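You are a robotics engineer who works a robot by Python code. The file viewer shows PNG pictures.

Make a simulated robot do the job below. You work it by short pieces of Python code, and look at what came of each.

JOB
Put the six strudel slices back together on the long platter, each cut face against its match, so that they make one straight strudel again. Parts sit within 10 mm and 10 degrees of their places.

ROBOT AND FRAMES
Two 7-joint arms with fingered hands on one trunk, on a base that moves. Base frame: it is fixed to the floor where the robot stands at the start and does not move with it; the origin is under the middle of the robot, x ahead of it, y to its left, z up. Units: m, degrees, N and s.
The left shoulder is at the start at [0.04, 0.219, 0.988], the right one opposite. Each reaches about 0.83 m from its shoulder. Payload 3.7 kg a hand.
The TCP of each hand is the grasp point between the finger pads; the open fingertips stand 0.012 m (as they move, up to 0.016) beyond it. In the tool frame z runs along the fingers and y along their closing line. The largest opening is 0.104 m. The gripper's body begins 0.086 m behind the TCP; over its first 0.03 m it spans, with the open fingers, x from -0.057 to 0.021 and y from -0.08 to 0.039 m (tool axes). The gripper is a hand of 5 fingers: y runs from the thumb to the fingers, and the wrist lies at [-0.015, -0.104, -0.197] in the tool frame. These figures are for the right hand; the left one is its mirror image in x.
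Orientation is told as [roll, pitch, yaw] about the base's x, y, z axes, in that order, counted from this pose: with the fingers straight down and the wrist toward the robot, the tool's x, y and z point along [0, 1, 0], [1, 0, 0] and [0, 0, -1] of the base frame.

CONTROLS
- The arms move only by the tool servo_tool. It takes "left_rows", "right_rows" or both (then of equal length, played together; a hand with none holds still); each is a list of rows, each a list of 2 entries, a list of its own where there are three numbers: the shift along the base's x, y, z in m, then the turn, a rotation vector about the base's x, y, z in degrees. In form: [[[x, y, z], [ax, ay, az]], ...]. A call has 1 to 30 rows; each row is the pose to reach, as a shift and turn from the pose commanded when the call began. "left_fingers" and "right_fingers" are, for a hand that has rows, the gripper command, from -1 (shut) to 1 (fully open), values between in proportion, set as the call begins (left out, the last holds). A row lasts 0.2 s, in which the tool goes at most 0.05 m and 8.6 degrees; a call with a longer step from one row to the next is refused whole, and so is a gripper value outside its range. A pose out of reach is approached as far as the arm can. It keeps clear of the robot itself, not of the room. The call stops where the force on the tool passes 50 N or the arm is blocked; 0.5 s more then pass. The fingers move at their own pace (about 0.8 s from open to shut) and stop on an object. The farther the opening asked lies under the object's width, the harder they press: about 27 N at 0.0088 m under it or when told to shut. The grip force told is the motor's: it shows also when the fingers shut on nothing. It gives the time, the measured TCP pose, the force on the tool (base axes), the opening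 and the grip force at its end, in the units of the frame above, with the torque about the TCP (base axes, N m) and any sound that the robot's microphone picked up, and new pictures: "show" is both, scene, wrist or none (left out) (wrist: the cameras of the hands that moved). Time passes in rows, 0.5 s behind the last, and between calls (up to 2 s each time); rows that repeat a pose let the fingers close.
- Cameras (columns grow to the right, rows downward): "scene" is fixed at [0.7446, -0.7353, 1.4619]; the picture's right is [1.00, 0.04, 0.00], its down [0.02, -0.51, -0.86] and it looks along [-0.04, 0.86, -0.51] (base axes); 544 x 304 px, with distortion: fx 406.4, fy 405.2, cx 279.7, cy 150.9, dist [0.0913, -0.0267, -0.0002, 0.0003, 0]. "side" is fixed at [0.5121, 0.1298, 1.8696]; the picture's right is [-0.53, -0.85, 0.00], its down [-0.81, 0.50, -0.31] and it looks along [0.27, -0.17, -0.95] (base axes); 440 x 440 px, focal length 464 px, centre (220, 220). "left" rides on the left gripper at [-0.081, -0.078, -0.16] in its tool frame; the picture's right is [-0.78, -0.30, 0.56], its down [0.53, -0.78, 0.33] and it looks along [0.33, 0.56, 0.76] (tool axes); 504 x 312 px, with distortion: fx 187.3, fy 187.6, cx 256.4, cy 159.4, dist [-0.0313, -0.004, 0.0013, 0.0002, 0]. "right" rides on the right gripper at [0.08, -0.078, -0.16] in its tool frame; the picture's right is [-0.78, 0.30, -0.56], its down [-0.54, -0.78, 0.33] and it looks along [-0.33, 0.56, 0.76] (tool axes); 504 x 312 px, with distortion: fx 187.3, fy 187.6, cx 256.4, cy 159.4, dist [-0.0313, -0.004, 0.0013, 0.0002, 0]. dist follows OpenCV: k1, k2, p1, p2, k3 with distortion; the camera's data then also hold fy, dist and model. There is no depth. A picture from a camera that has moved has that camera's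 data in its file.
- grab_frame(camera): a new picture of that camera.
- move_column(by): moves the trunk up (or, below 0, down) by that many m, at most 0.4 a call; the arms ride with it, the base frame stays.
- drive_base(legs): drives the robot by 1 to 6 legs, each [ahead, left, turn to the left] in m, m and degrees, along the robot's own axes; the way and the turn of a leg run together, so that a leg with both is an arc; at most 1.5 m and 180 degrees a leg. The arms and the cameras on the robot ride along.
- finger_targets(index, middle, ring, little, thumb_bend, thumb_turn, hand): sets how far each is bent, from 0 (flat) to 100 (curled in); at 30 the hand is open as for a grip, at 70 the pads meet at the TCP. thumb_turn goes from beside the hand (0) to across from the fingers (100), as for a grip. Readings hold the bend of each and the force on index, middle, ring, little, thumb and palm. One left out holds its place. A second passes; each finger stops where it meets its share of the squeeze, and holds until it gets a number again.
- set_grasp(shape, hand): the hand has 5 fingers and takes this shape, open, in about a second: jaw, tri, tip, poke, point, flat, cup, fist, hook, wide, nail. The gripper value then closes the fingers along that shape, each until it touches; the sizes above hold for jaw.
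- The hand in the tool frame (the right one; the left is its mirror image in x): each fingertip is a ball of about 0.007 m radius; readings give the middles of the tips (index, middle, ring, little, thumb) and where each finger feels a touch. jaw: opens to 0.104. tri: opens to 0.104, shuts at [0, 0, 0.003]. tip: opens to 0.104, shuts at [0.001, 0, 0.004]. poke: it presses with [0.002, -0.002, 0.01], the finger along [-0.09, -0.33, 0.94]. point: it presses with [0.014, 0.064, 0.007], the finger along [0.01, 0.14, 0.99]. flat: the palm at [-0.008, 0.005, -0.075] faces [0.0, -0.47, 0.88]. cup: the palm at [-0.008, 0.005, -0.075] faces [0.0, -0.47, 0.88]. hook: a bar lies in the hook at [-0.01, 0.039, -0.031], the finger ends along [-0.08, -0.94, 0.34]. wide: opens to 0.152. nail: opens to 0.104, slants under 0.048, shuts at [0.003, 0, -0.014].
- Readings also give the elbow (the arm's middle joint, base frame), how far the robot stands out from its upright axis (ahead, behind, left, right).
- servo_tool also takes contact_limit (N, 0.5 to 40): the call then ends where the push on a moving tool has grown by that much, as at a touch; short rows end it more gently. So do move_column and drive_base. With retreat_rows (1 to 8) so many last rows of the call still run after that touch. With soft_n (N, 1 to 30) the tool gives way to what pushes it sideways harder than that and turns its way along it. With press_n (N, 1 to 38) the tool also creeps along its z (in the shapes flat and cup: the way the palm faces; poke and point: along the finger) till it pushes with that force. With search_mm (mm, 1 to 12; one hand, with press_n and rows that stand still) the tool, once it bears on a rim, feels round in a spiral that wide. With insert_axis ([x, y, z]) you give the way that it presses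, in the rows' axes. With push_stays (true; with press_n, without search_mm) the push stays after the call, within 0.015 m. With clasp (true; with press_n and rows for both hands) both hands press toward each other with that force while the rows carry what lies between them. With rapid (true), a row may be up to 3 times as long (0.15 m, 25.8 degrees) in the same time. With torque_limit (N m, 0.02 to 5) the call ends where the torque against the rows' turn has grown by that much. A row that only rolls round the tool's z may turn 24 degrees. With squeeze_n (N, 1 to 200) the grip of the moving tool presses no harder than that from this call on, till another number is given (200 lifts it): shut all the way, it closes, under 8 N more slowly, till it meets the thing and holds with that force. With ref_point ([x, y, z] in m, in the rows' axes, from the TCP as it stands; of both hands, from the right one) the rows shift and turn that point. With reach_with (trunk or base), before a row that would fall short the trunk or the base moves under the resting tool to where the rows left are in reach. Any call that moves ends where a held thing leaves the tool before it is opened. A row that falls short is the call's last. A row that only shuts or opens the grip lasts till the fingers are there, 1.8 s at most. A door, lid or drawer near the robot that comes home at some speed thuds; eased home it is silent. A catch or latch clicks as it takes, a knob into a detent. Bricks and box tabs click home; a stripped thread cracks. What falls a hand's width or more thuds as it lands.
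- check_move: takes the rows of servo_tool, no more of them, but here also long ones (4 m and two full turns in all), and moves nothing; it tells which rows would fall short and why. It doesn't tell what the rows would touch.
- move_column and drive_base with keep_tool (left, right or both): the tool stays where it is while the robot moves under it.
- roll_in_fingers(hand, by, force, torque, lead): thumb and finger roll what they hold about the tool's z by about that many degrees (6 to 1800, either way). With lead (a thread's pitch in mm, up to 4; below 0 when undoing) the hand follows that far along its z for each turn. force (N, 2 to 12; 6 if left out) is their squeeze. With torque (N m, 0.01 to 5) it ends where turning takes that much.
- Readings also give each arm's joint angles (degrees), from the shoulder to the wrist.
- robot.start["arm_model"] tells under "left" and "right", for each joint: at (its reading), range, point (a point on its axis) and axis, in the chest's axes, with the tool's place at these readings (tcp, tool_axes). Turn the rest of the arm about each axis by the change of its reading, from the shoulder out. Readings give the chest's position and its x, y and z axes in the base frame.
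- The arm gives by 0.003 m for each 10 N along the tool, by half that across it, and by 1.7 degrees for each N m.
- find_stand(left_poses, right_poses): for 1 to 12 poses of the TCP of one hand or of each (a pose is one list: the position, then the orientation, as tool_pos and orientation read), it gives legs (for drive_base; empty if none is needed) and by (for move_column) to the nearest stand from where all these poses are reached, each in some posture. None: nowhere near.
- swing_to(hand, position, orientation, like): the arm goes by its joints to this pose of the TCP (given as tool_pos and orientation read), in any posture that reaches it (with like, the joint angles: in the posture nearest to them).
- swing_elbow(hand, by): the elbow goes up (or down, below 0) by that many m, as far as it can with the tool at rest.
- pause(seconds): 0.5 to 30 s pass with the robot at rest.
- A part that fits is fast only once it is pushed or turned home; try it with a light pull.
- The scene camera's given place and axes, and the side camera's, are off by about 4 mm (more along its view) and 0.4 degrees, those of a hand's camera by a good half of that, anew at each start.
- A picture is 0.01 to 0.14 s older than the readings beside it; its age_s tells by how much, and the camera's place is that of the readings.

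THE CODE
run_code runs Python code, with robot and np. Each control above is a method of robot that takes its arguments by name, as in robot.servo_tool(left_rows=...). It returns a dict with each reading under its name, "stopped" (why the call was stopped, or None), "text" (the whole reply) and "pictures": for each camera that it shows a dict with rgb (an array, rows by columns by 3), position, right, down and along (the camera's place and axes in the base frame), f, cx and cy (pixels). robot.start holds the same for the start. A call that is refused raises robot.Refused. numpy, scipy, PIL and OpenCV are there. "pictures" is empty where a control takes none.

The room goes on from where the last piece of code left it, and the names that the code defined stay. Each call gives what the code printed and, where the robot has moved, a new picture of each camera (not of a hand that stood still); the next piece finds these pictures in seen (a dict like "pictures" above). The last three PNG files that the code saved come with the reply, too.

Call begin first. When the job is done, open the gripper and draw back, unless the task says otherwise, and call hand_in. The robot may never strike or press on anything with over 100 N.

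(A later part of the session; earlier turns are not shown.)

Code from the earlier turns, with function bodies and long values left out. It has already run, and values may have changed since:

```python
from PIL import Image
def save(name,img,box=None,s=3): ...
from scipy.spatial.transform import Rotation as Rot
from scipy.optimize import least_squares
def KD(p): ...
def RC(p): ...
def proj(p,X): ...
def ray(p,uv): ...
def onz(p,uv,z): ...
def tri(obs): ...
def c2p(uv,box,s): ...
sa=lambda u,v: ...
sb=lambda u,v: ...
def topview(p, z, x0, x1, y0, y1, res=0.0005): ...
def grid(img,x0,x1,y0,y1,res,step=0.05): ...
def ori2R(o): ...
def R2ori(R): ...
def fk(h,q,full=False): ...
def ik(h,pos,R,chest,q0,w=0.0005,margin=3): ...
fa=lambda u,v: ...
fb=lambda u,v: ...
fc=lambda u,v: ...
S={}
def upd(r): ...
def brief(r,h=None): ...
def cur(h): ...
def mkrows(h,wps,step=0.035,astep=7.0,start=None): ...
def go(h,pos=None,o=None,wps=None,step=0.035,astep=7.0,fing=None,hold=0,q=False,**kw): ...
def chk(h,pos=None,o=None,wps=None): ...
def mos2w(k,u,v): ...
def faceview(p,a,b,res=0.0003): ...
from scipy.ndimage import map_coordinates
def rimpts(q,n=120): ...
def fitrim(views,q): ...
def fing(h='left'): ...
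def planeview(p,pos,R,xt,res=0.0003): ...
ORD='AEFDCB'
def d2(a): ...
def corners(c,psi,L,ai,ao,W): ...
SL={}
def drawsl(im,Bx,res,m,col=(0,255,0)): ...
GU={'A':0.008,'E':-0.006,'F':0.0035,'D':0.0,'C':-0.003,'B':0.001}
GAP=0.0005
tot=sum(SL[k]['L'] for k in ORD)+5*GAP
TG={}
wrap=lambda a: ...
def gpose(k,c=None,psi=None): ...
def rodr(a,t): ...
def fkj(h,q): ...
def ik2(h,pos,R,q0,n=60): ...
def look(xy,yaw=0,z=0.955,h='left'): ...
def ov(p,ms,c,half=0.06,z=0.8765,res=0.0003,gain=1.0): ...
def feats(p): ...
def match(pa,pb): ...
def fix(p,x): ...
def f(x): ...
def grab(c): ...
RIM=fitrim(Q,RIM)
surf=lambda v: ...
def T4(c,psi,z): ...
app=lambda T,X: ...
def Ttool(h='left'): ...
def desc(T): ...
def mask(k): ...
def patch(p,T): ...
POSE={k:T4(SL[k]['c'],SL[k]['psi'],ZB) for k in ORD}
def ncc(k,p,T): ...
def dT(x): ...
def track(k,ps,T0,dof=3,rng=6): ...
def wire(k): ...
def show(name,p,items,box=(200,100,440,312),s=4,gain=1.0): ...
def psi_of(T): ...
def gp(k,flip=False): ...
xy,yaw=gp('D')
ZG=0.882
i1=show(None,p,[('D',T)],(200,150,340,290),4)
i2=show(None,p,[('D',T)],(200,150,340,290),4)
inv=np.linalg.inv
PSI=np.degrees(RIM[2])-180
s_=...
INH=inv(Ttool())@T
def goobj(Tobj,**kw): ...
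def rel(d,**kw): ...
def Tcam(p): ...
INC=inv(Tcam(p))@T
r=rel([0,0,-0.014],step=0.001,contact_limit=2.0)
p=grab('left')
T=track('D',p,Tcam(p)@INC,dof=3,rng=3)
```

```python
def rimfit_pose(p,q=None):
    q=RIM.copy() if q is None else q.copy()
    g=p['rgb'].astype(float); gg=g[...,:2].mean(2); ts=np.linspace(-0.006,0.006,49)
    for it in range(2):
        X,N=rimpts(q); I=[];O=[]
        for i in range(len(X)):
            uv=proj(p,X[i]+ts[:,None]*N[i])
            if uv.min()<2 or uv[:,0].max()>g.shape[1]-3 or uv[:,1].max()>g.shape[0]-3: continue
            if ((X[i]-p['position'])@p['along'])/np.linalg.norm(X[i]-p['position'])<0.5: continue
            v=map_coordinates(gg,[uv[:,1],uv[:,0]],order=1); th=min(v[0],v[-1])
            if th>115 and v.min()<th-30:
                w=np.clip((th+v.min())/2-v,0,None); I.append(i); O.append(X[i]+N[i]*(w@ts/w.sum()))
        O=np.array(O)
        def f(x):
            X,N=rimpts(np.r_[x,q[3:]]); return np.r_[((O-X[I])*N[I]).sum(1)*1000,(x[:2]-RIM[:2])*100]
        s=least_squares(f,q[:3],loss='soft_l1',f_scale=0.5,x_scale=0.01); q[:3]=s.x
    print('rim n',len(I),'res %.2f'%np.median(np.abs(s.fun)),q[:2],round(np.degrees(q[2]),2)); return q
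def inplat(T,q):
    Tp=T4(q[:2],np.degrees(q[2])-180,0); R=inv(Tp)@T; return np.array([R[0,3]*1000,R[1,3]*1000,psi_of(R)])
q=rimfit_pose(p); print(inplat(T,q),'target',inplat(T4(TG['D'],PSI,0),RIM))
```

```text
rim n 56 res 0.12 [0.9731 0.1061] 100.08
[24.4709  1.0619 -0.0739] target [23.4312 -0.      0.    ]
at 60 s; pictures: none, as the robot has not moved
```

```python
ZP=0.856
r=go('left',None,None,fing=0.24,hold=3); fing()
r=rel([0,0,0.012],step=0.004,contact_limit=3); fing()
r=rel([0,0,0.06],step=0.015)
p=look(TG['D']+np.array([-0.02,0]),10,0.945)
POSE['D']=track('D',p,T4(TG['D'],PSI,ZP)); track('D',p,POSE['D'],dof=4)
q=rimfit_pose(p); print(inplat(POSE['D'],q))
show('a.png',p,[('D',POSE['D'])],(250,100,504,312))
```

```text
t=61.7 stop=None
left pos [0.981, 0.0817, 0.874] ori [-0.2, -0.4, 9.6] F [0.1, -0.2, -0.7] gap 0.0655 grip 0.1 q [102.5, 38.0, -113.7, 61.4, 73.2, -60.0, 63.2]
  >> ["left joints allow a turn about the tool's z of: [70.0, -50.0]"]
tri gap 0.0655 bend [45.0, 45.0, 95.0, 97.0, 45.0, 99.0] F [0.1, 0.0, 0.0, 0.0, 0.0, 0.1] 
  tips [[-0.0089, 0.0391, 0.0032], [0.0082, 0.0391, 0.0038], [0.0258, -0.0071, -0.0557], [0.037, -0.0083, -0.062], [-0.0001, -0.0414, 0.0037]]
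t=62.9 stop=None
left pos [0.9806, 0.0826, 0.8863] ori [-0.2, -0.4, 9.6] F [0.3, 0.3, -1.5] gap 0.0655 grip 0.0 q [103.5, 38.2, -113.1, 61.6, 73.6, -61.2, 62.4]
  >> ["left joints allow a turn about the tool's z of: [70.0, -50.0]"]
tri gap 0.0655 bend [45.0, 45.0, 95.0, 96.0, 45.0, 99.0] F [0.1, 0.0, 0.0, 0.0, 0.0, 0.0] 
  tips [[-0.0089, 0.0391, 0.0032], [0.0082, 0.0391, 0.0038], [0.0258, -0.0071, -0.0557], [0.037, -0.0083, -0.062], [-0.0001, -0.0414, 0.0037]]
t=64.3 stop=None
left pos [0.9809, 0.081, 0.9461] ori [-0.2, -0.4, 9.6] F [-0.7, 0.2, -0.2] gap 0.0655 grip 0.0 q [107.9, 37.3, -109.7, 58.8, 76.1, -67.2, 56.9]
  >> ["left joints allow a turn about the tool's z of: [70.0, -50.0]"]
t=65.4 stop=None
left pos [1.0217, 0.1789, 0.9455] ori [-0.1, 0.0, 10.0] F [0.4, -0.7, -0.3] gap 0.0655 grip 0.2 q [105.0, 40.4, -107.6, 43.0, 81.8, -62.4, 38.0]
  >> ["left joints allow a turn about the tool's z of: [40.0, -30.0]"]
D ncc 0.95 d [ 2.8  0.9 -0.6] pos [0.9803 0.0818 0.856 ] rpy [  0.    0.  -80.6]
D ncc 0.95 d [-0.1 -0.1 -0.1  1.2] pos [0.9802 0.0819 0.8572] rpy [  0.    0.  -80.6]
rim n 24 res 0.08 [0.9741 0.1073] 100.25
[26.2201  1.5697 -0.829 ]
at 65 s; pictures: scene, left, side, a.png
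```

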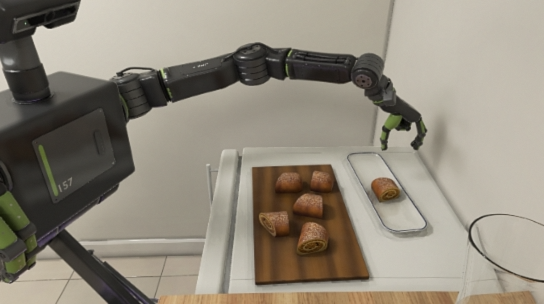

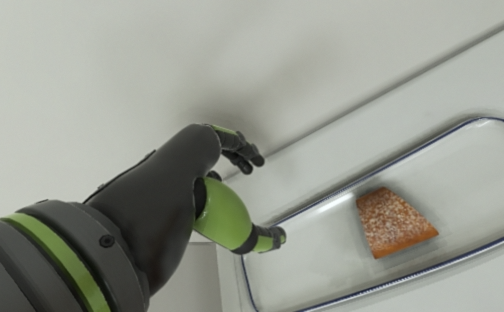

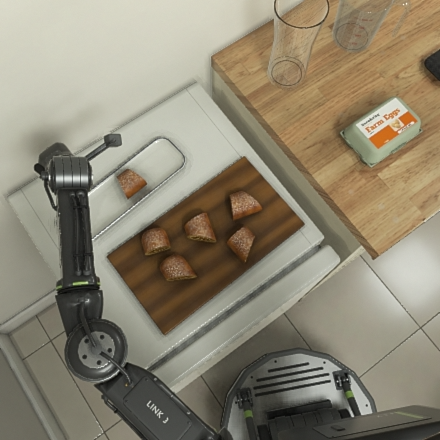

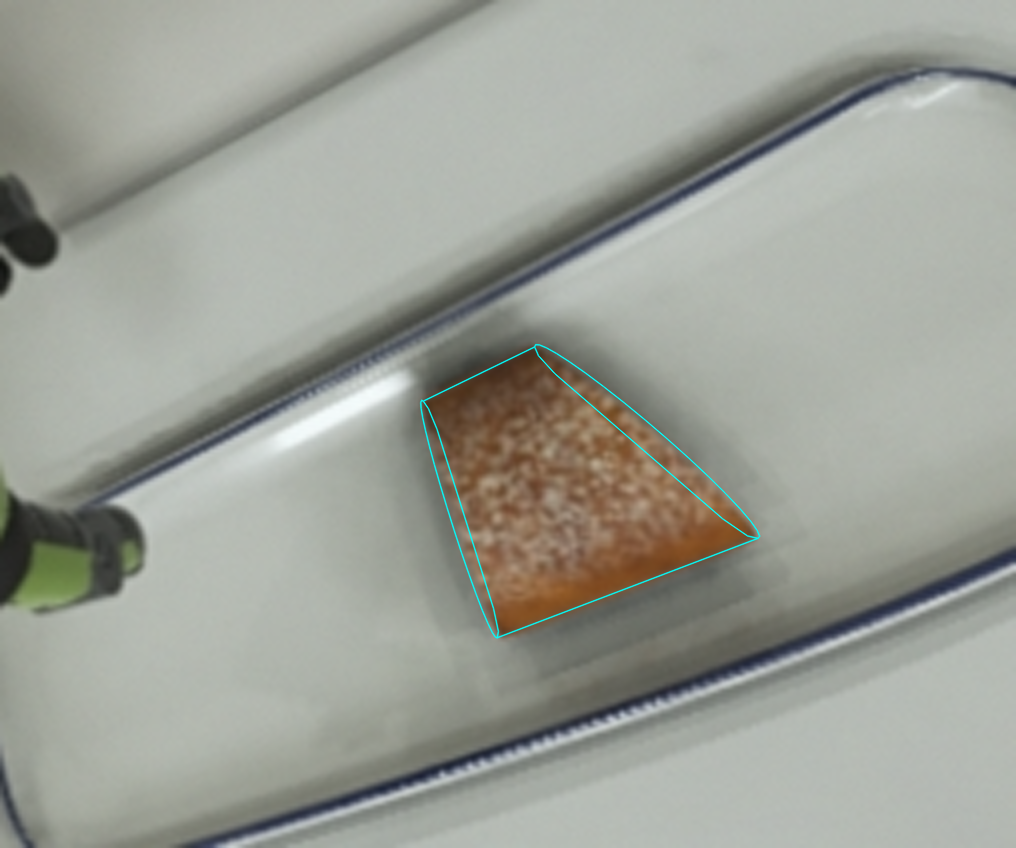

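```python
go('left',(0.97,0.08,0.955),[0,0,10],hold=2,fing=0.42)
p=grab('left'); POSE['D']=track('D',p,POSE['D']); q=rimfit_pose(p); print(inplat(POSE['D'],q))
def hover(k,flip=False,z=0.925):
    xy,yaw=gp(k,flip)
    y0=S['left_orientation'][2]
    go('left',(*xy,0.965),[0,0,yaw],astep=7.5,fing=0.42,q=True)
    go('left',(*xy,z),[0,0,yaw],step=0.02,hold=2)
    p=grab('left'); T=track(k,p,POSE[k]); show('a.png',p,[(k,T)])
    print('slice grasp point in tool frame',(inv(Ttool())@T@[GU[k],0,0,1])[:3], 'rel yaw',wrap(psi_of(T)+90-S['left_orientation'][2]))
    return T
T=hover('C')
```

```text
t=66.8 stop=None
left pos [0.9701, 0.0793, 0.9556] ori [0.0, -0.1, 10.1] F [-0.9, -0.3, 0.4] gap 0.0742 grip 0.0 q [109.1, 38.3, -109.4, 62.0, 75.5, -69.3, 59.0]
  >> ["left joints allow a turn about the tool's z of: [70.0, -50.0]"]
D ncc 0.80 d [-3.3 -0.8 -0.2] pos [0.9789 0.085  0.856 ] rpy [  0.    0.  -80.8]
rim n 71 res 0.63 [0.9732 0.1091] 100.17
[24.7383  1.323  -0.9194]
  >> ["left joints allow a turn about the tool's z of: [60.0, -220.0]"]
t=71.3 stop=None
left pos [0.7953, 0.0046, 0.9255] ori [-0.4, 0.0, -102.7] F [-0.1, 0.0, -0.2] gap 0.0742 grip 0.2 q [96.3, 48.5, -89.6, 76.2, 123.0, -74.0, -55.5]
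  >> ["left joints allow a turn about the tool's z of: [60.0, -230.0]"]
C ncc 0.93 d [-1.2 -0.8 -0.2] pos [0.7947 0.007  0.863 ] rpy [  0.    0.  167.1]
slice grasp point in tool frame [ 0.0023 -0.0022  0.0625] rel yaw -0.2190263895594171
at 71 s; pictures: scene, left, side, a.png
```

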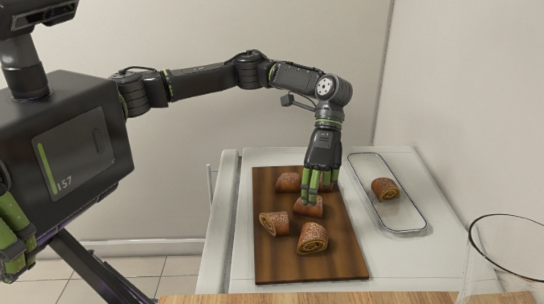

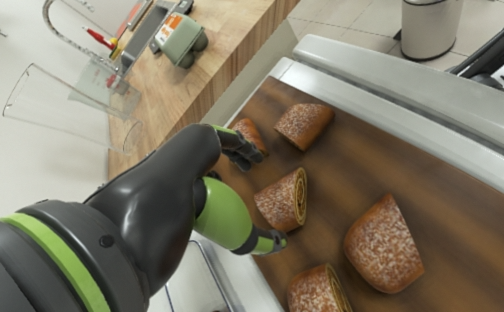

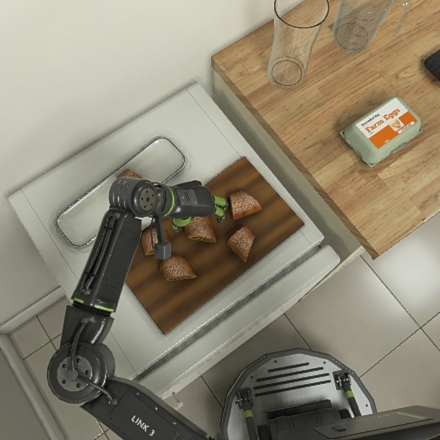

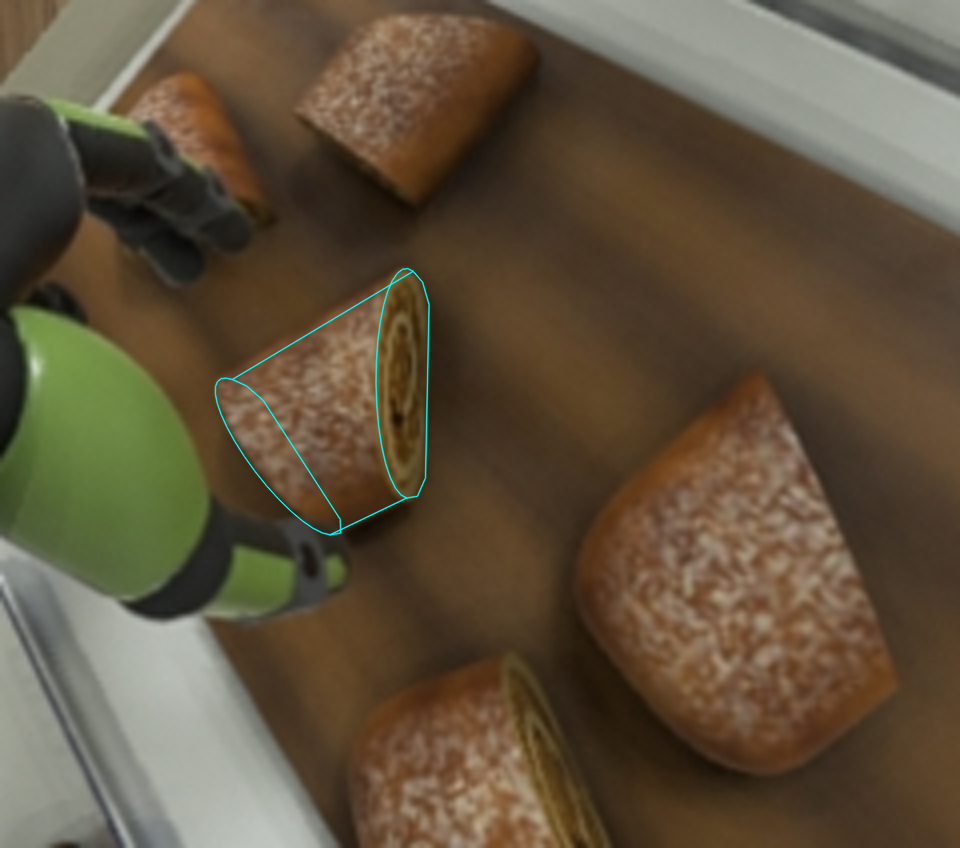

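```python
TC=np.eye(4); TC[:3,:3]=Rot.from_euler('xyz',[23.6,-34.3,-159.3],degrees=True).as_matrix(); TC[:3,3]=[-0.0806,-0.0765,-0.1593]
def ToolV(p): return Tcam(p)@inv(TC)
def take(k,T,p,z=ZG):
    global INH,INC
    g=(T@[GU[k],0,0,1])[:3]; Tv=ToolV(p); d=g-Tv[:3,3]; d[2]=z-(Tv[2,3]+cur('left')[0][2])/2
    print('move',d); c=cur('left')[0]
    r=go('left',wps=[(c+[d[0],d[1],-0.005],None),(c+d,None)],step=0.01,hold=1,contact_limit=4)
    if r['stopped']: fing(); return None
    r=go('left',None,None,fing=-1,squeeze_n=6,hold=5); fing(); print(r['left_touch'])
    p=grab('left'); T=track(k,p,T); i1=show(None,p,[(k,T)],(200,150,340,290),4,1.3)
    INC=inv(Tcam(p))@T; INH=TC@INC; print('in hand',desc(INH))
    rel([0,0,0.02],step=0.007,hold=1); fing()
    p=grab('left'); T=track(k,p,Tcam(p)@INC,rng=3); i2=show(None,p,[(k,T)],(200,150,340,290),4,1.3)
    INC=inv(Tcam(p))@T; INH=TC@INC; print('in hand',desc(INH))
    Image.fromarray(np.hstack([i1,i2])).save('a.png'); return T
p=grab('left')
T=take('C',T,p)
```

```text
move [ 0.001   0.0029 -0.0424]
t=73.7 stop=None
left pos [0.7968, 0.0072, 0.8814] ori [-0.4, 0.0, -102.7] F [-0.4, -0.5, 0.5] gap 0.0742 grip 0.1 q [91.3, 49.2, -89.5, 76.8, 121.4, -70.4, -58.0]
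  >> ["left joints allow a turn about the tool's z of: [100.0, -230.0]"]
t=75.9 stop=None
left pos [0.7964, 0.0073, 0.8812] ori [-0.3, -0.1, -102.6] F [-0.2, 0.4, -0.3] gap 0.051 grip 6.3 q [91.3, 49.3, -89.4, 77.0, 121.4, -70.3, -58.0]
  >> ["left joints allow a turn about the tool's z of: [100.0, -230.0]"]
tri gap 0.051 bend [51.0, 51.0, 100.0, 100.0, 50.0, 100.0] F [2.2, 3.5, 0.0, 0.1, 5.6, 0.0] 
  tips [[-0.0086, 0.0319, 0.0033], [0.0087, 0.0323, 0.0038], [0.0247, -0.007, -0.0631], [0.0362, -0.0067, -0.0674], [-0.0005, -0.0351, 0.0024]]
[[-0.0084, 0.0266, 0.0042], [0.0092, 0.0266, 0.0051], None, None, [0.0007, -0.0297, 0.0041]]
C ncc 0.84 d [ 1.5 -1.3  0.7] pos [0.7935 0.0086 0.863 ] rpy [  0.    0.  167.8]
in hand pos [-0.0032 -0.0009  0.0191] rpy [-180.    -0.4  179.6]
t=77.0 stop=None
left pos [0.7981, 0.0075, 0.9033] ori [-0.3, -0.1, -102.6] F [-1.0, -0.1, -0.7] gap 0.051 grip 5.5 q [93.0, 49.1, -88.4, 76.6, 121.5, -72.6, -56.7]
  >> ["left joints allow a turn about the tool's z of: [70.0, -230.0]"]
tri gap 0.051 bend [51.0, 51.0, 100.0, 100.0, 50.0, 100.0] F [2.2, 3.4, 0.0, 0.1, 5.7, 0.0] 
  tips [[-0.0086, 0.0319, 0.0033], [0.0087, 0.0323, 0.0038], [0.0245, -0.0055, -0.0649], [0.0372, -0.0059, -0.0697], [-0.0005, -0.0351, 0.0024]]
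C ncc 0.82 d [-0.4 -0.   0.4] pos [0.7949 0.0084 0.8836] rpy [  0.    0.1 168.2]
in hand pos [-0.0028 -0.0009  0.0191] rpy [-179.9   -0.4  179.2]
at 77 s; pictures: scene, left, side, a.png
```

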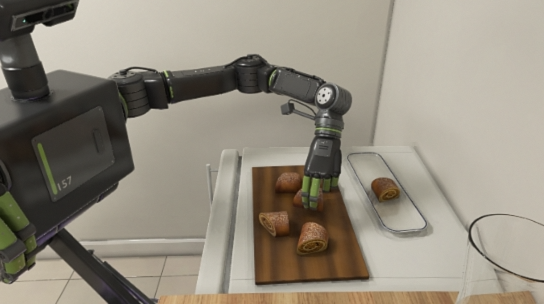

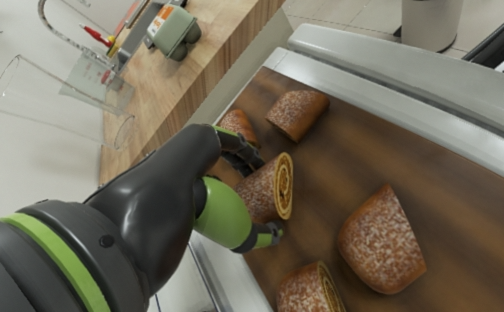

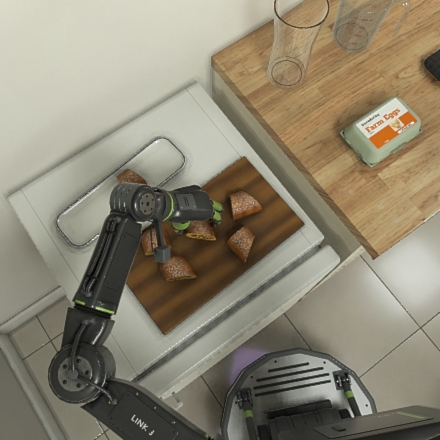

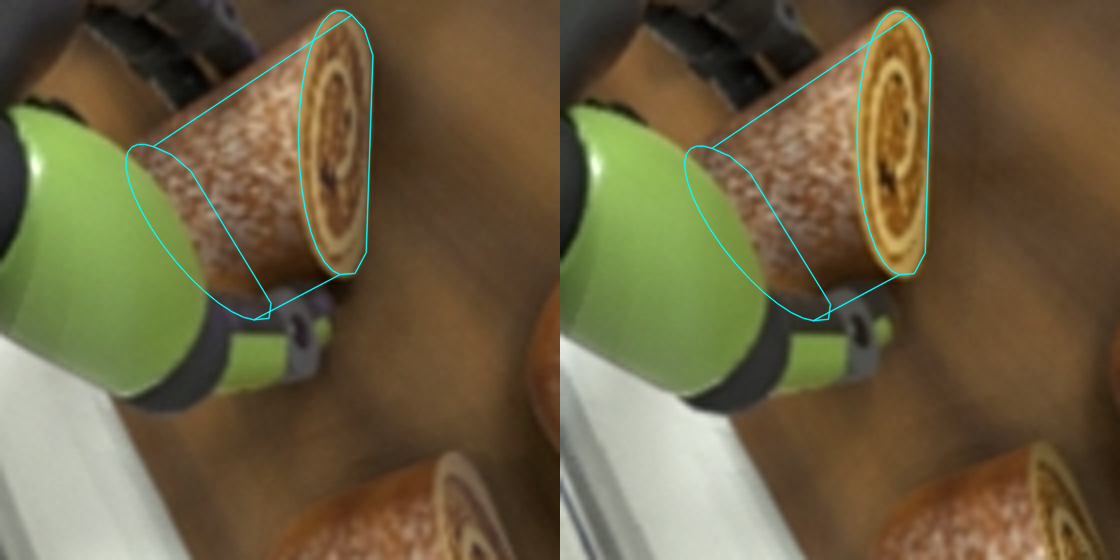

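```python
RIM[:2]=[0.9738,0.1075]; RIM[2]=np.radians(100.1); PSI=-79.9; ZP=0.8565
def platT(u,v,a,z,q=None):
    q=RIM if q is None else q
    return T4(q[:2],np.degrees(q[2])-180,0)@T4([u/1000,v/1000],a,z)
PL={'D':np.array([25.0,1.3,-0.7])}
def nextto(k,n):
    s=1 if ORD.index(k)>ORD.index(n) else -1
    return np.array([PL[n][0]+s*(SL[k]['L']+SL[n]['L'])*500,PL[n][1]*0.7,PL[n][2]*0.5]),s
def carry(k,n,off=8):
    t,s=nextto(k,n); print('target',t)
    rel([0,0,0.955-cur('left')[0][2]],step=0.02,q=True)
    goobj(platT(t[0]+s*off,t[1],t[2],0.935),step=0.025,astep=6)
    goobj(platT(t[0]+s*off,t[1],t[2],0.90),step=0.015,hold=1,q=True)
    r=goobj(platT(t[0]+s*off,t[1],t[2],ZP+0.005),step=0.008,hold=2,contact_limit=3); fing()
    return status(k,n)
def status(k,n):
    global INC,INH
    p=grab('left'); T=track(k,p,Tcam(p)@INC,rng=3); INC=inv(Tcam(p))@T; INH=TC@INC
    q=rimfit_pose(p); a=inplat(T,q); print('held',a,'z',T[2,3])
    items=[(k,T)]; Tn=platT(*PL[n],ZP,q)
    if ORD.index(k)<ORD.index(n):
        Tn=track(n,p,Tn,rng=3); print('neighbour',inplat(Tn,q))
    items.append((n,Tn)); show('a.png',p,items,(180,100,420,312),4,1.2)
    return p,T,q,Tn
p,T,q,Tn=carry('C','D')
```

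```text
target [71.8421  0.91   -0.35  ]
  >> ["left joints allow a turn about the tool's z of: [60.0, -220.0]"]
t=82.4 stop=None
left pos [0.9899, 0.033, 0.9552] ori [-0.5, 0.1, 9.2] F [0.3, 0.2, -0.8] gap 0.0508 grip 6.2 q [108.2, 27.6, -113.3, 48.5, 82.4, -66.3, 55.1]
  >> ["left joints allow a turn about the tool's z of: [60.0, -30.0]"]
  >> ["left joints allow a turn about the tool's z of: [60.0, -30.0]"]
t=85.5 stop=None
left pos [0.9894, 0.0304, 0.8813] ori [-0.4, 0.2, 8.7] F [0.6, 0.0, -1.2] gap 0.0508 grip 6.2 q [102.3, 28.7, -115.8, 52.0, 79.0, -59.6, 61.0]
  >> ["left joints allow a turn about the tool's z of: [60.0, -40.0]"]
tri gap 0.0508 bend [51.0, 51.0, 100.0, 100.0, 50.0, 100.0] F [2.3, 3.6, 0.1, 0.0, 6.1, 0.1] 
  tips [[-0.0094, 0.0322, 0.0035], [0.0087, 0.0323, 0.0038], [0.025, -0.004, -0.0664], [0.0374, -0.0059, -0.071], [-0.0007, -0.0346, 0.0025]]
C ncc 0.71 d [ 0.9 -0.4 -0.5] pos [0.9875 0.0274 0.8622] rpy [ -0.1   0.1 -81.1]
rim n 36 res 0.09 [0.9741 0.1072] 100.16
held [80.9379 -0.8451 -1.214 ] z 0.8621794642928313
at 86 s; pictures: scene, left, side, a.png
```

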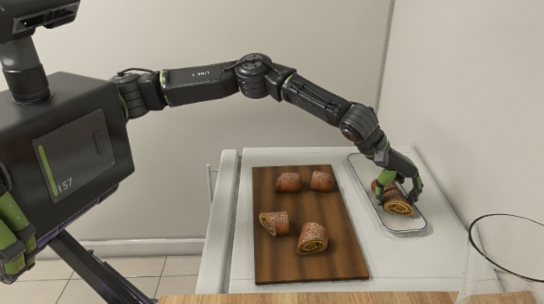

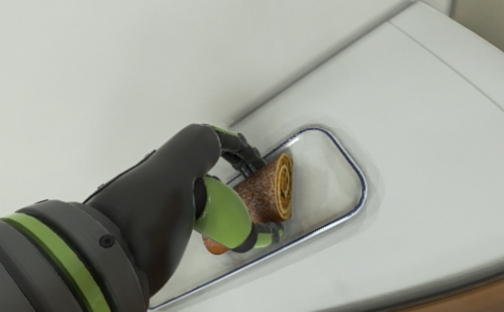

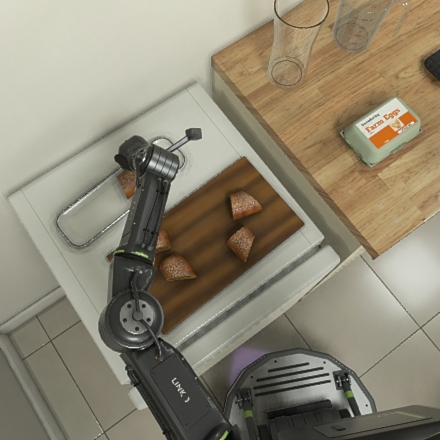

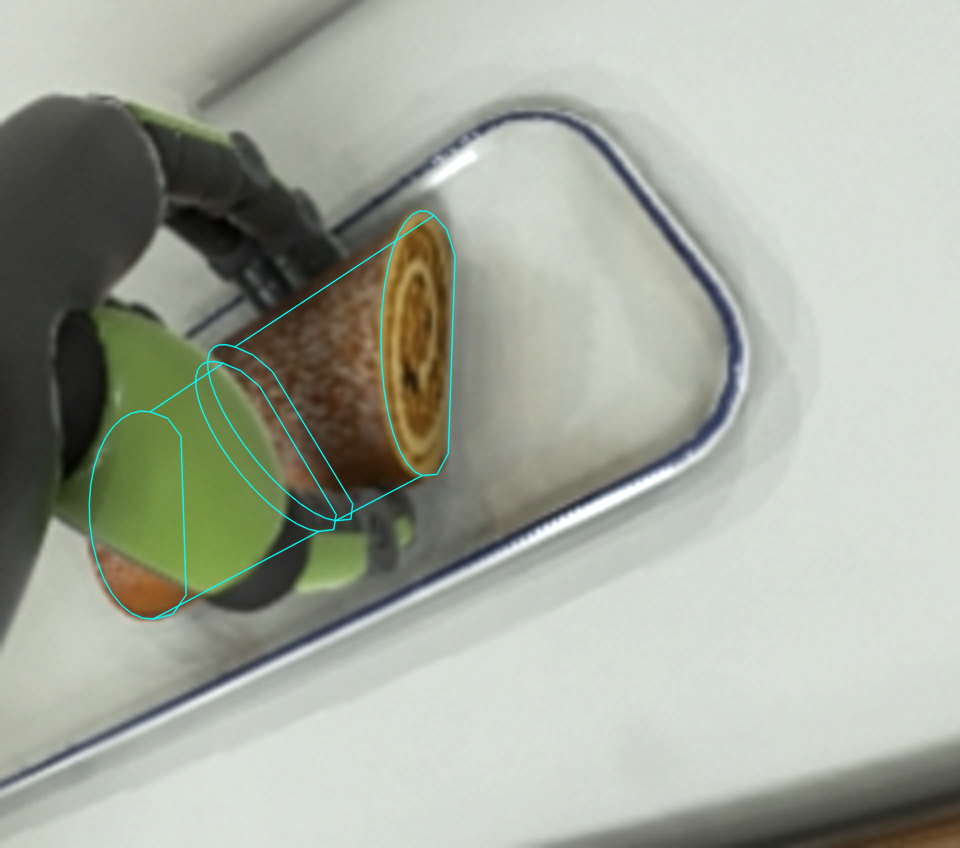

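```python
def nudge(T,q,t,dz=0,step=0.002,**kw):
    # move the held slice from its seen pose T to t=(u,v,a) in the platter frame q
    Tn=platT(*t,0,q); d=np.r_[Tn[:2,3]-T[:2,3],dz]; da=wrap(psi_of(Tn)-psi_of(T)); print('nudge',d,round(da,1))
    c,R=cur('left'); Rz=Rot.from_euler('z',da,degrees=True).as_matrix()
    return go('left',c+d,Rz@R,step=step,astep=1,hold=1,**kw)
t,s=nextto('C','D')
nudge(T,q,t+[s*4,0,0],dz=ZP+0.0025-T[2,3],contact_limit=3)
p,T,q,Tn=status('C','D')
nudge(T,q,t+[-s*0.3,0,0],step=0.001,contact_limit=3)
r=rel([0,0,-0.007],step=0.001,contact_limit=2.0); fing()
p,T,q,Tn=status('C','D')
```

```text
nudge [ 0.0008  0.0053 -0.0032] 0.9
t=86.8 stop=None
left pos [0.9899, 0.037, 0.8793] ori [-0.3, 0.1, 9.7] F [0.2, 1.0, -0.8] gap 0.0508 grip 6.0 q [102.1, 29.0, -115.9, 51.9, 78.7, -59.9, 61.8]
  >> ["left joints allow a turn about the tool's z of: [60.0, -30.0]"]
C ncc 0.72 d [-0.  -0.   0.1] pos [0.9893 0.0319 0.858 ] rpy [ -0.2   0.2 -79.8]
rim n 40 res 0.05 [0.9744 0.1065] 100.16
held [76.0758  1.4697 -0.0023] z 0.8580367693030432
nudge [-0.0014  0.0044  0.    ] -0.3
t=88.2 stop=None
left pos [0.9882, 0.0407, 0.8789] ori [-0.2, 0.1, 9.7] F [-1.3, -0.3, -0.4] gap 0.051 grip 5.7 q [102.4, 29.9, -116.0, 53.1, 78.3, -59.9, 62.1]
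  >> ["left joints allow a turn about the tool's z of: [60.0, -40.0]"]
t=89.8 stop=stopped in row 5 (left hand): the force on the tool changed by as much as was asked; the commanded pose now lies on the row's line, as far along as the tool got
left pos [0.9884, 0.0403, 0.878] ori [-0.3, 0.1, 9.7] F [-0.1, 0.3, 0.4] gap 0.051 grip 5.5 q [102.1, 30.0, -115.8, 53.2, 78.1, -59.7, 62.2]
  >> ["left joints allow a turn about the tool's z of: [60.0, -40.0]", "stopped in row 5 (left hand): the force on the tool changed by as much as was asked; the commanded pose now lies on the row's line, as far along as the tool got"]
tri gap 0.051 bend [51.0, 51.0, 100.0, 100.0, 51.0, 100.0] F [2.4, 3.6, 0.1, 0.1, 6.1, 0.0] 
  tips [[-0.0094, 0.0322, 0.0035], [0.0087, 0.0323, 0.0038], [0.025, -0.004, -0.0664], [0.0374, -0.0059, -0.071], [-0.0007, -0.0346, 0.0025]]
C ncc 0.71 d [-0.5  0.  -0. ] pos [0.9866 0.0362 0.8567] rpy [ -0.1   0.2 -80.1]
rim n 42 res 0.07 [0.9739 0.1063] 100.08
held [71.2526  0.2698 -0.1279] z 0.8567000023830267
at 90 s; pictures: scene, left, side, a.png
```

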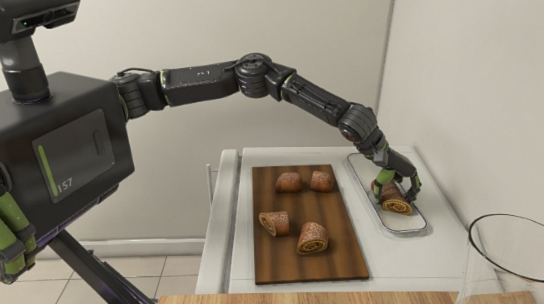

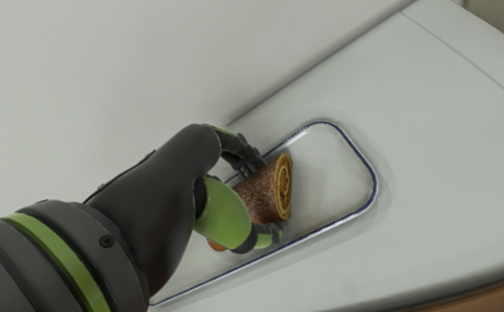

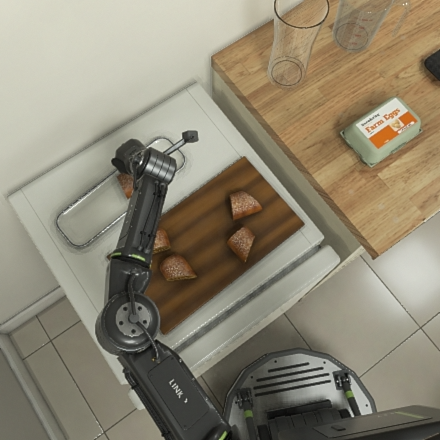

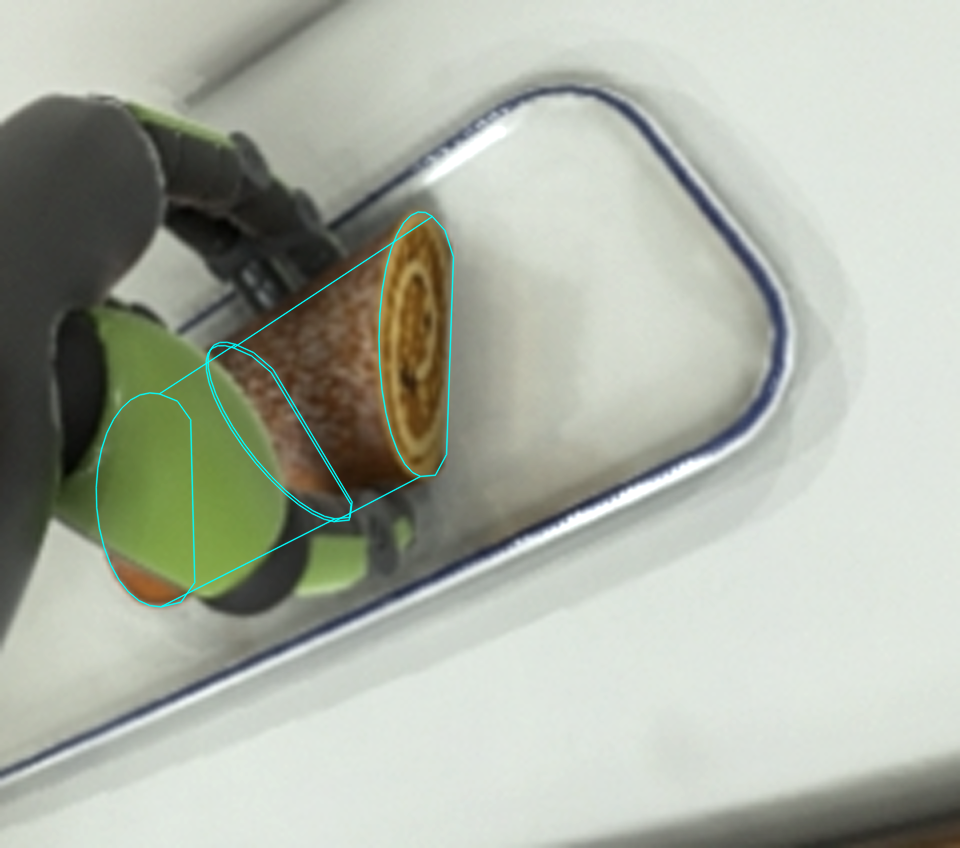

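```python
def release():
    go('left',None,None,fing=0.24,hold=3,q=True); fing()
    r=rel([0,0,0.014],step=0.005,contact_limit=3); 
    if r['stopped']: fing(); return False
    rel([0,0,0.06],step=0.015,q=True); return True
def survey(ks,u,name='a.png',x=-25):
    c=platT(u,x,0,0)[:2,3]
    p=look(c,10,0.945); q=rimfit_pose(p); its=[]
    for k in ks:
        T=track(k,p,platT(*PL[k],ZP,q)); POSE[k]=T; PL[k]=inplat(T,q); its.append((k,T)); print('   in platter',PL[k])
    for a,b in zip(ks[:-1],ks[1:]):
        R=inv(POSE[a])@POSE[b]; print(a,b,'gap %.1f side %.1f angle %.1f'%((R[0,3]-(SL[a]['L']+SL[b]['L'])/2)*1000,R[1,3]*1000,psi_of(R)))
    Image.fromarray(ov(p,[],platT(u,0,0,0)[:2,3],0.11,0.885,0.00025,1.2)).save(name)
    return p
if release():
    PL['C']=inplat(T,q); p=survey('DC',55)
```

```text
>> ["left joints allow a turn about the tool's z of: [60.0, -40.0]"]
tri gap 0.064 bend [45.0, 46.0, 95.0, 96.0, 45.0, 99.0] F [0.0, 0.1, 0.1, 0.0, 0.1, 0.0] 
  tips [[-0.0093, 0.0395, 0.004], [0.0093, 0.0387, 0.0039], [0.025, -0.0077, -0.0563], [0.0358, -0.0073, -0.0623], [-0.0005, -0.0397, 0.0027]]
t=92.5 stop=None
left pos [0.9886, 0.0387, 0.8905] ori [-0.3, 0.1, 9.7] F [-0.1, -0.7, -0.5] gap 0.064 grip 0.1 q [103.2, 29.8, -115.0, 52.6, 78.6, -61.2, 61.0]
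  >> ["left joints allow a turn about the tool's z of: [60.0, -40.0]"]
  >> ["left joints allow a turn about the tool's z of: [60.0, -30.0]"]
t=95.0 stop=None
left pos [1.0223, 0.1438, 0.9461] ori [-0.4, -0.3, 9.6] F [-0.4, -0.3, 0.6] gap 0.064 grip 0.2 q [105.2, 36.8, -109.6, 43.1, 82.4, -62.2, 41.6]
  >> ["left joints allow a turn about the tool's z of: [40.0, -30.0]"]
rim n 41 res 0.23 [0.9741 0.1081] 100.07
D ncc 0.95 d [ 0.7  0.3 -0. ] pos [0.9802 0.083  0.8565] rpy [  0.    0.  -80.6]
   in platter [25.7534  1.5811 -0.7105]
C ncc 0.96 d [1.7 0.1 0.3] pos [0.9873 0.0363 0.8565] rpy [  0.    0.  -79.8]
   in platter [72.9389  0.4131  0.1691]
D C gap 0.4 side -0.6 angle 0.9
at 95 s; pictures: scene, left, side, a.png
```

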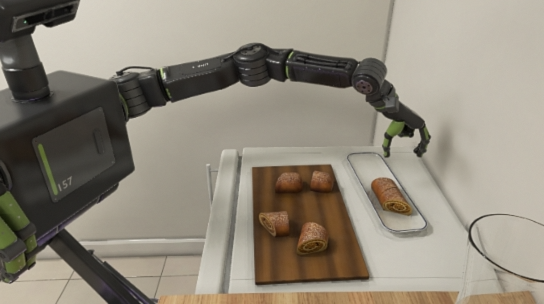

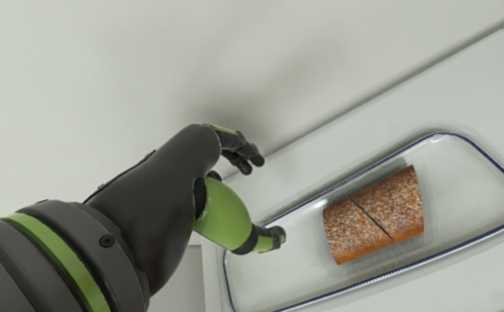

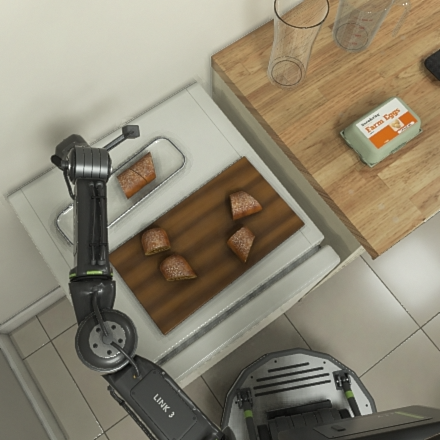

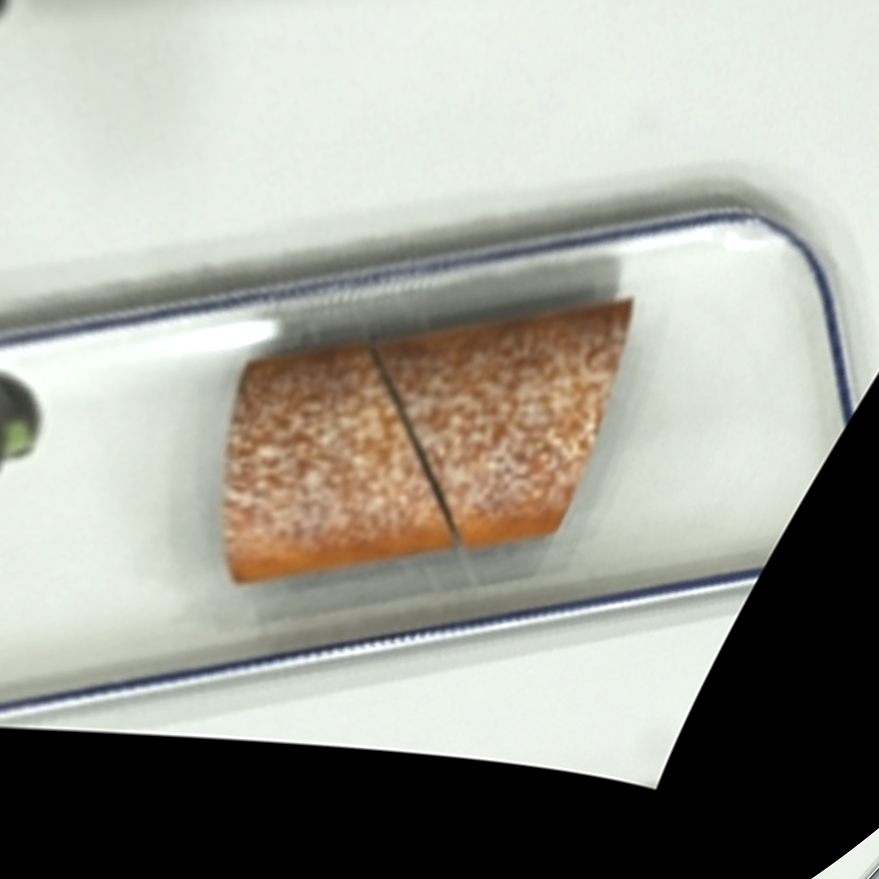

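```python
xy,yaw=gp('B'); print(xy,yaw)
chk('left',wps=[((*xy,0.965),[0,0,yaw]),((*xy,0.882),[0,0,yaw])])
T=hover('B')
```

```text
[0.747  0.0969] 93.63374538306266
every row is in reach
left fingertips at the last pose, as now bent (base frame): [[0.753, 0.136, 0.878], [0.735, 0.135, 0.878], [0.722, 0.088, 0.937], [0.711, 0.086, 0.944], [0.749, 0.056, 0.879]]
  >> ["left joints allow a turn about the tool's z of: [310.0, -30.0]"]
t=99.2 stop=None
left pos [0.7468, 0.0975, 0.9241] ori [-0.1, 0.4, 93.9] F [0.0, -0.2, -0.5] gap 0.0732 grip 0.1 q [123.7, 32.9, -128.9, 93.2, 107.0, -106.6, 162.1]
  >> ["left joints allow a turn about the tool's z of: [320.0, -20.0]"]
B ncc 0.88 d [-0.  -0.8 -0.6] pos [0.7461 0.096  0.863 ] rpy [0.  0.  3.1]
slice grasp point in tool frame [-0.0001 -0.001   0.0611] rel yaw -0.821639507994746
at 99 s; pictures: scene, left, side, a.png
```

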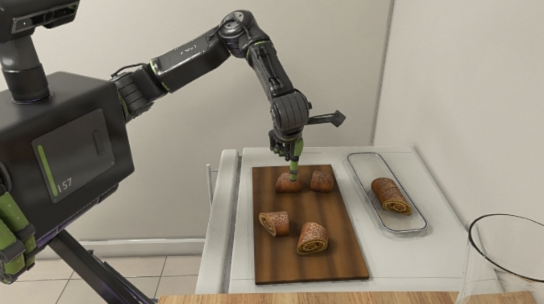

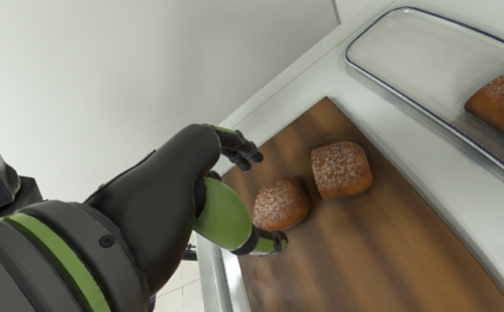

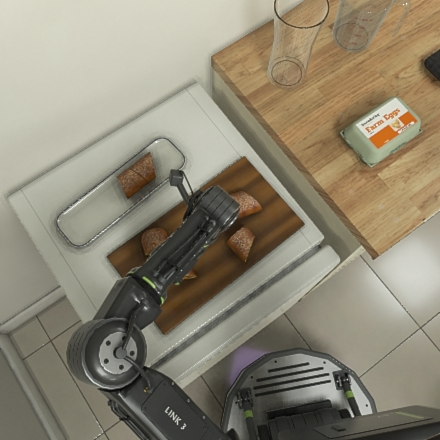

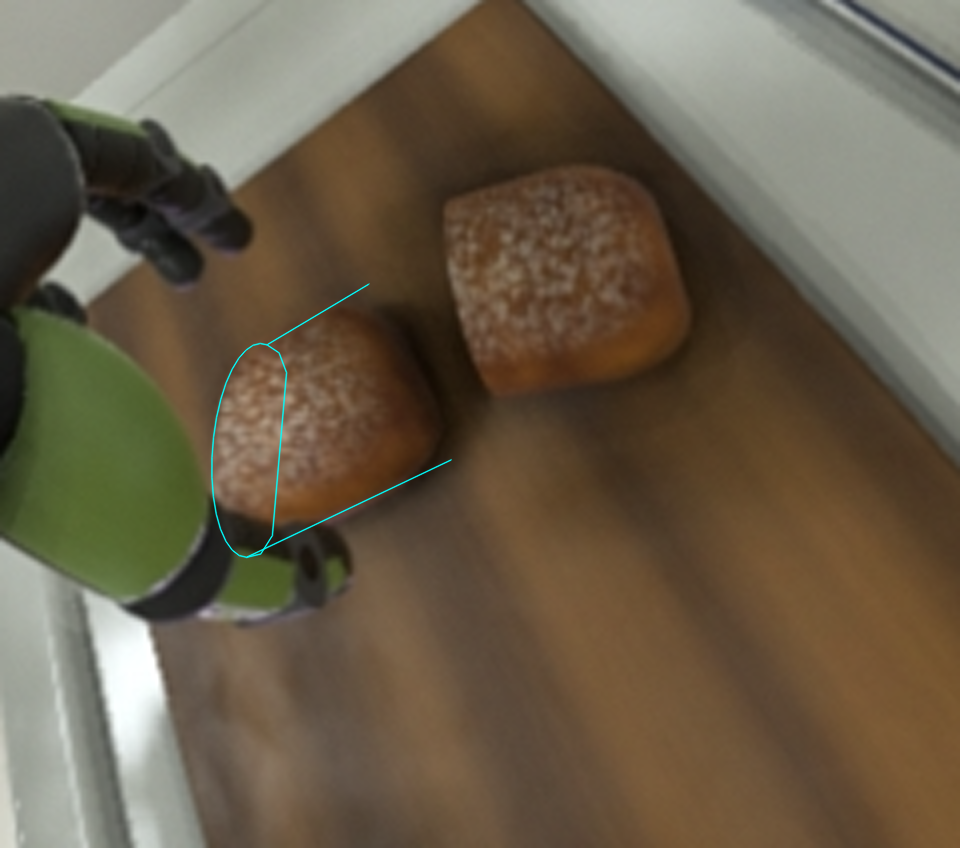

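```python
p=grab('left'); T=take('B',T,p)
```

```text
move [ 0.0008  0.0008 -0.0417]
t=101.3 stop=None
left pos [0.747, 0.0983, 0.8808] ori [-0.1, 0.4, 93.9] F [0.7, 1.3, 0.1] gap 0.0732 grip 0.1 q [119.9, 32.4, -131.1, 94.2, 105.0, -101.7, 164.2]
  >> ["left joints allow a turn about the tool's z of: [330.0, -20.0]"]
t=103.6 stop=None
left pos [0.7468, 0.0983, 0.8811] ori [-0.1, 0.4, 93.9] F [-0.4, -0.8, -0.7] gap 0.0497 grip 5.8 q [119.9, 32.4, -131.1, 94.2, 105.0, -101.7, 164.2]
  >> ["left joints allow a turn about the tool's z of: [330.0, -20.0]"]
tri gap 0.0497 bend [51.0, 51.0, 100.0, 100.0, 51.0, 100.0] F [2.7, 2.9, 0.0, 0.1, 5.4, 0.0] 
  tips [[-0.0092, 0.0308, 0.0038], [0.0075, 0.0318, 0.0043], [0.0251, -0.0069, -0.0639], [0.0355, -0.0072, -0.069], [0.0003, -0.0335, 0.003]]
[[-0.0074, 0.0268, 0.0054], [0.0088, 0.027, 0.0041], None, None, [0.0007, -0.0283, 0.003]]
B ncc 0.69 d [-0.8  0.8 -0.2] pos [0.7453 0.0968 0.863 ] rpy [0.  0.  2.8]
in hand pos [ 0.0014 -0.0006  0.0186] rpy [-179.6   -0.1 -179. ]
t=104.7 stop=None
left pos [0.7476, 0.0973, 0.9] ori [0.0, 0.3, 93.9] F [-0.2, -0.3, -0.7] gap 0.0496 grip 6.3 q [121.8, 32.7, -130.2, 93.9, 105.9, -103.9, 163.2]
  >> ["left joints allow a turn about the tool's z of: [320.0, -20.0]"]
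tri gap 0.0496 bend [51.0, 51.0, 100.0, 100.0, 51.0, 100.0] F [2.7, 2.8, 0.1, 0.0, 5.5, 0.1] 
  tips [[-0.0092, 0.0308, 0.0038], [0.0075, 0.0318, 0.0043], [0.0242, -0.0032, -0.0667], [0.0369, -0.0049, -0.0711], [0.0003, -0.0335, 0.003]]
B ncc 0.66 d [0.2 0.  0.5] pos [0.7451 0.0948 0.8828] rpy [-0.1  0.   3.4]
in hand pos [ 0.0012 -0.0005  0.0186] rpy [-179.6   -0.1 -179.5]
at 105 s; pictures: scene, left, side, a.png
```

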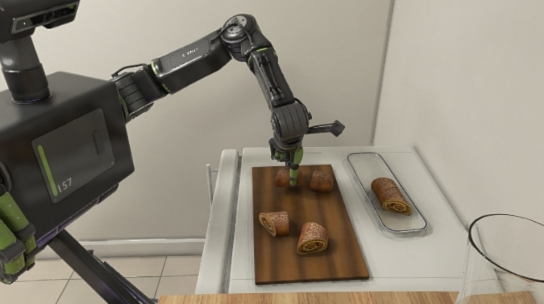

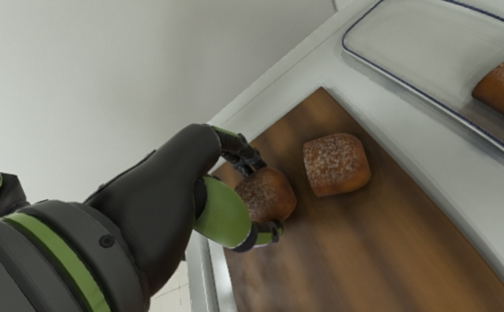

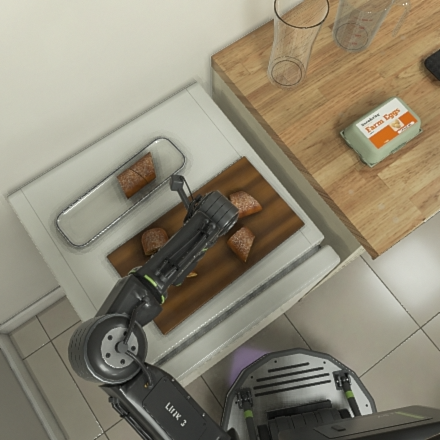

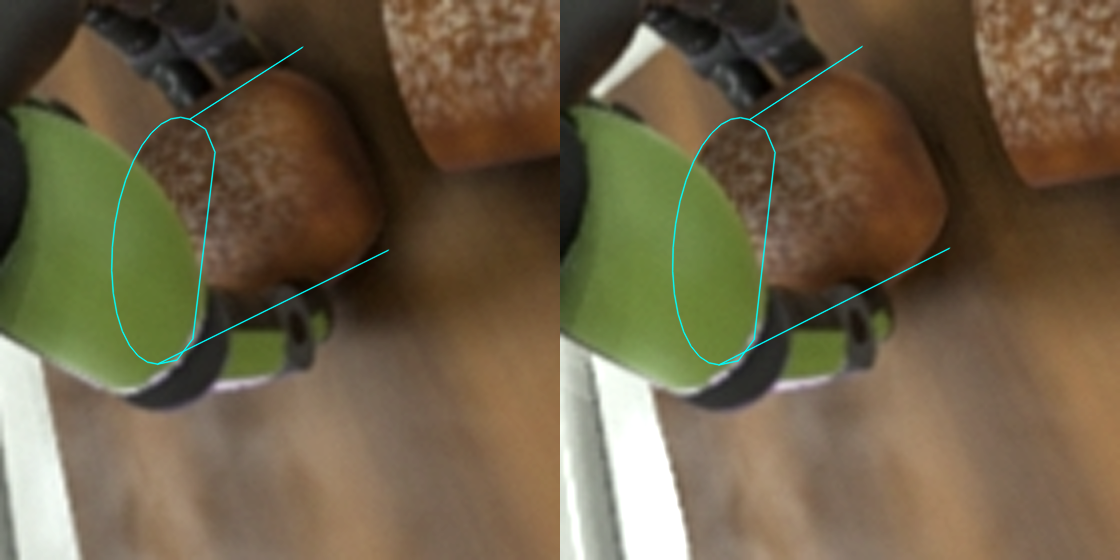

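```python
PL['D'][0]-=1.3; PL['C'][0]-=1.3   # as seen from the grasping view
t,s=nextto('B','C'); Tt=platT(*t,ZP)@inv(INH)
chk('left',wps=[((0.75,0.1,0.955),None),(Tt[:3,3]+[0,0,0.08],Tt[:3,:3]),(Tt[:3,3],None)])
p,T,q,Tn=carry('B','C',off=5)
```

```text
every row is in reach
left fingertips at the last pose, as now bent (base frame): [[1.029, -0.016, 0.872], [1.027, 0.0, 0.872], [0.989, 0.011, 0.942], [0.985, 0.022, 0.947], [0.963, -0.02, 0.874]]
target [123.0348   0.2892   0.0845]
  >> ["left joints allow a turn about the tool's z of: [320.0, -30.0]"]
t=109.4 stop=None
left pos [0.998, -0.0214, 0.954] ori [-0.4, 0.4, 10.6] F [-0.3, -0.2, -0.3] gap 0.0495 grip 5.3 q [104.5, 14.7, -112.8, 30.6, 85.9, -67.6, 51.1]
  >> ["left joints allow a turn about the tool's z of: [50.0, -10.0]"]
  >> ["left joints allow a turn about the tool's z of: [50.0, -10.0]"]
t=113.3 stop=None
left pos [0.996, -0.0186, 0.8789] ori [-0.1, 0.3, 10.5] F [0.0, 0.8, -1.2] gap 0.0495 grip 5.3 q [99.8, 17.0, -117.0, 36.9, 84.3, -61.1, 58.5]
  >> ["left joints allow a turn about the tool's z of: [50.0, -10.0]"]
tri gap 0.0495 bend [51.0, 51.0, 100.0, 100.0, 51.0, 100.0] F [2.5, 2.7, 0.0, 0.0, 5.2, 0.0] 
  tips [[-0.0092, 0.0308, 0.0038], [0.0075, 0.0318, 0.0043], [0.0242, -0.0032, -0.0667], [0.0369, -0.0049, -0.0711], [0.0003, -0.0335, 0.003]]
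B ncc 0.61 d [-0.  -0.   0.1] pos [ 0.9951 -0.0191  0.8601] rpy [ -0.1  -0.1 -79.6]
rim n 14 res 0.09 [0.9733 0.1074] 100.33
held [128.3204  -1.2402   0.0286] z 0.8600546993435069
at 113 s; pictures: scene, left, side, a.png
```

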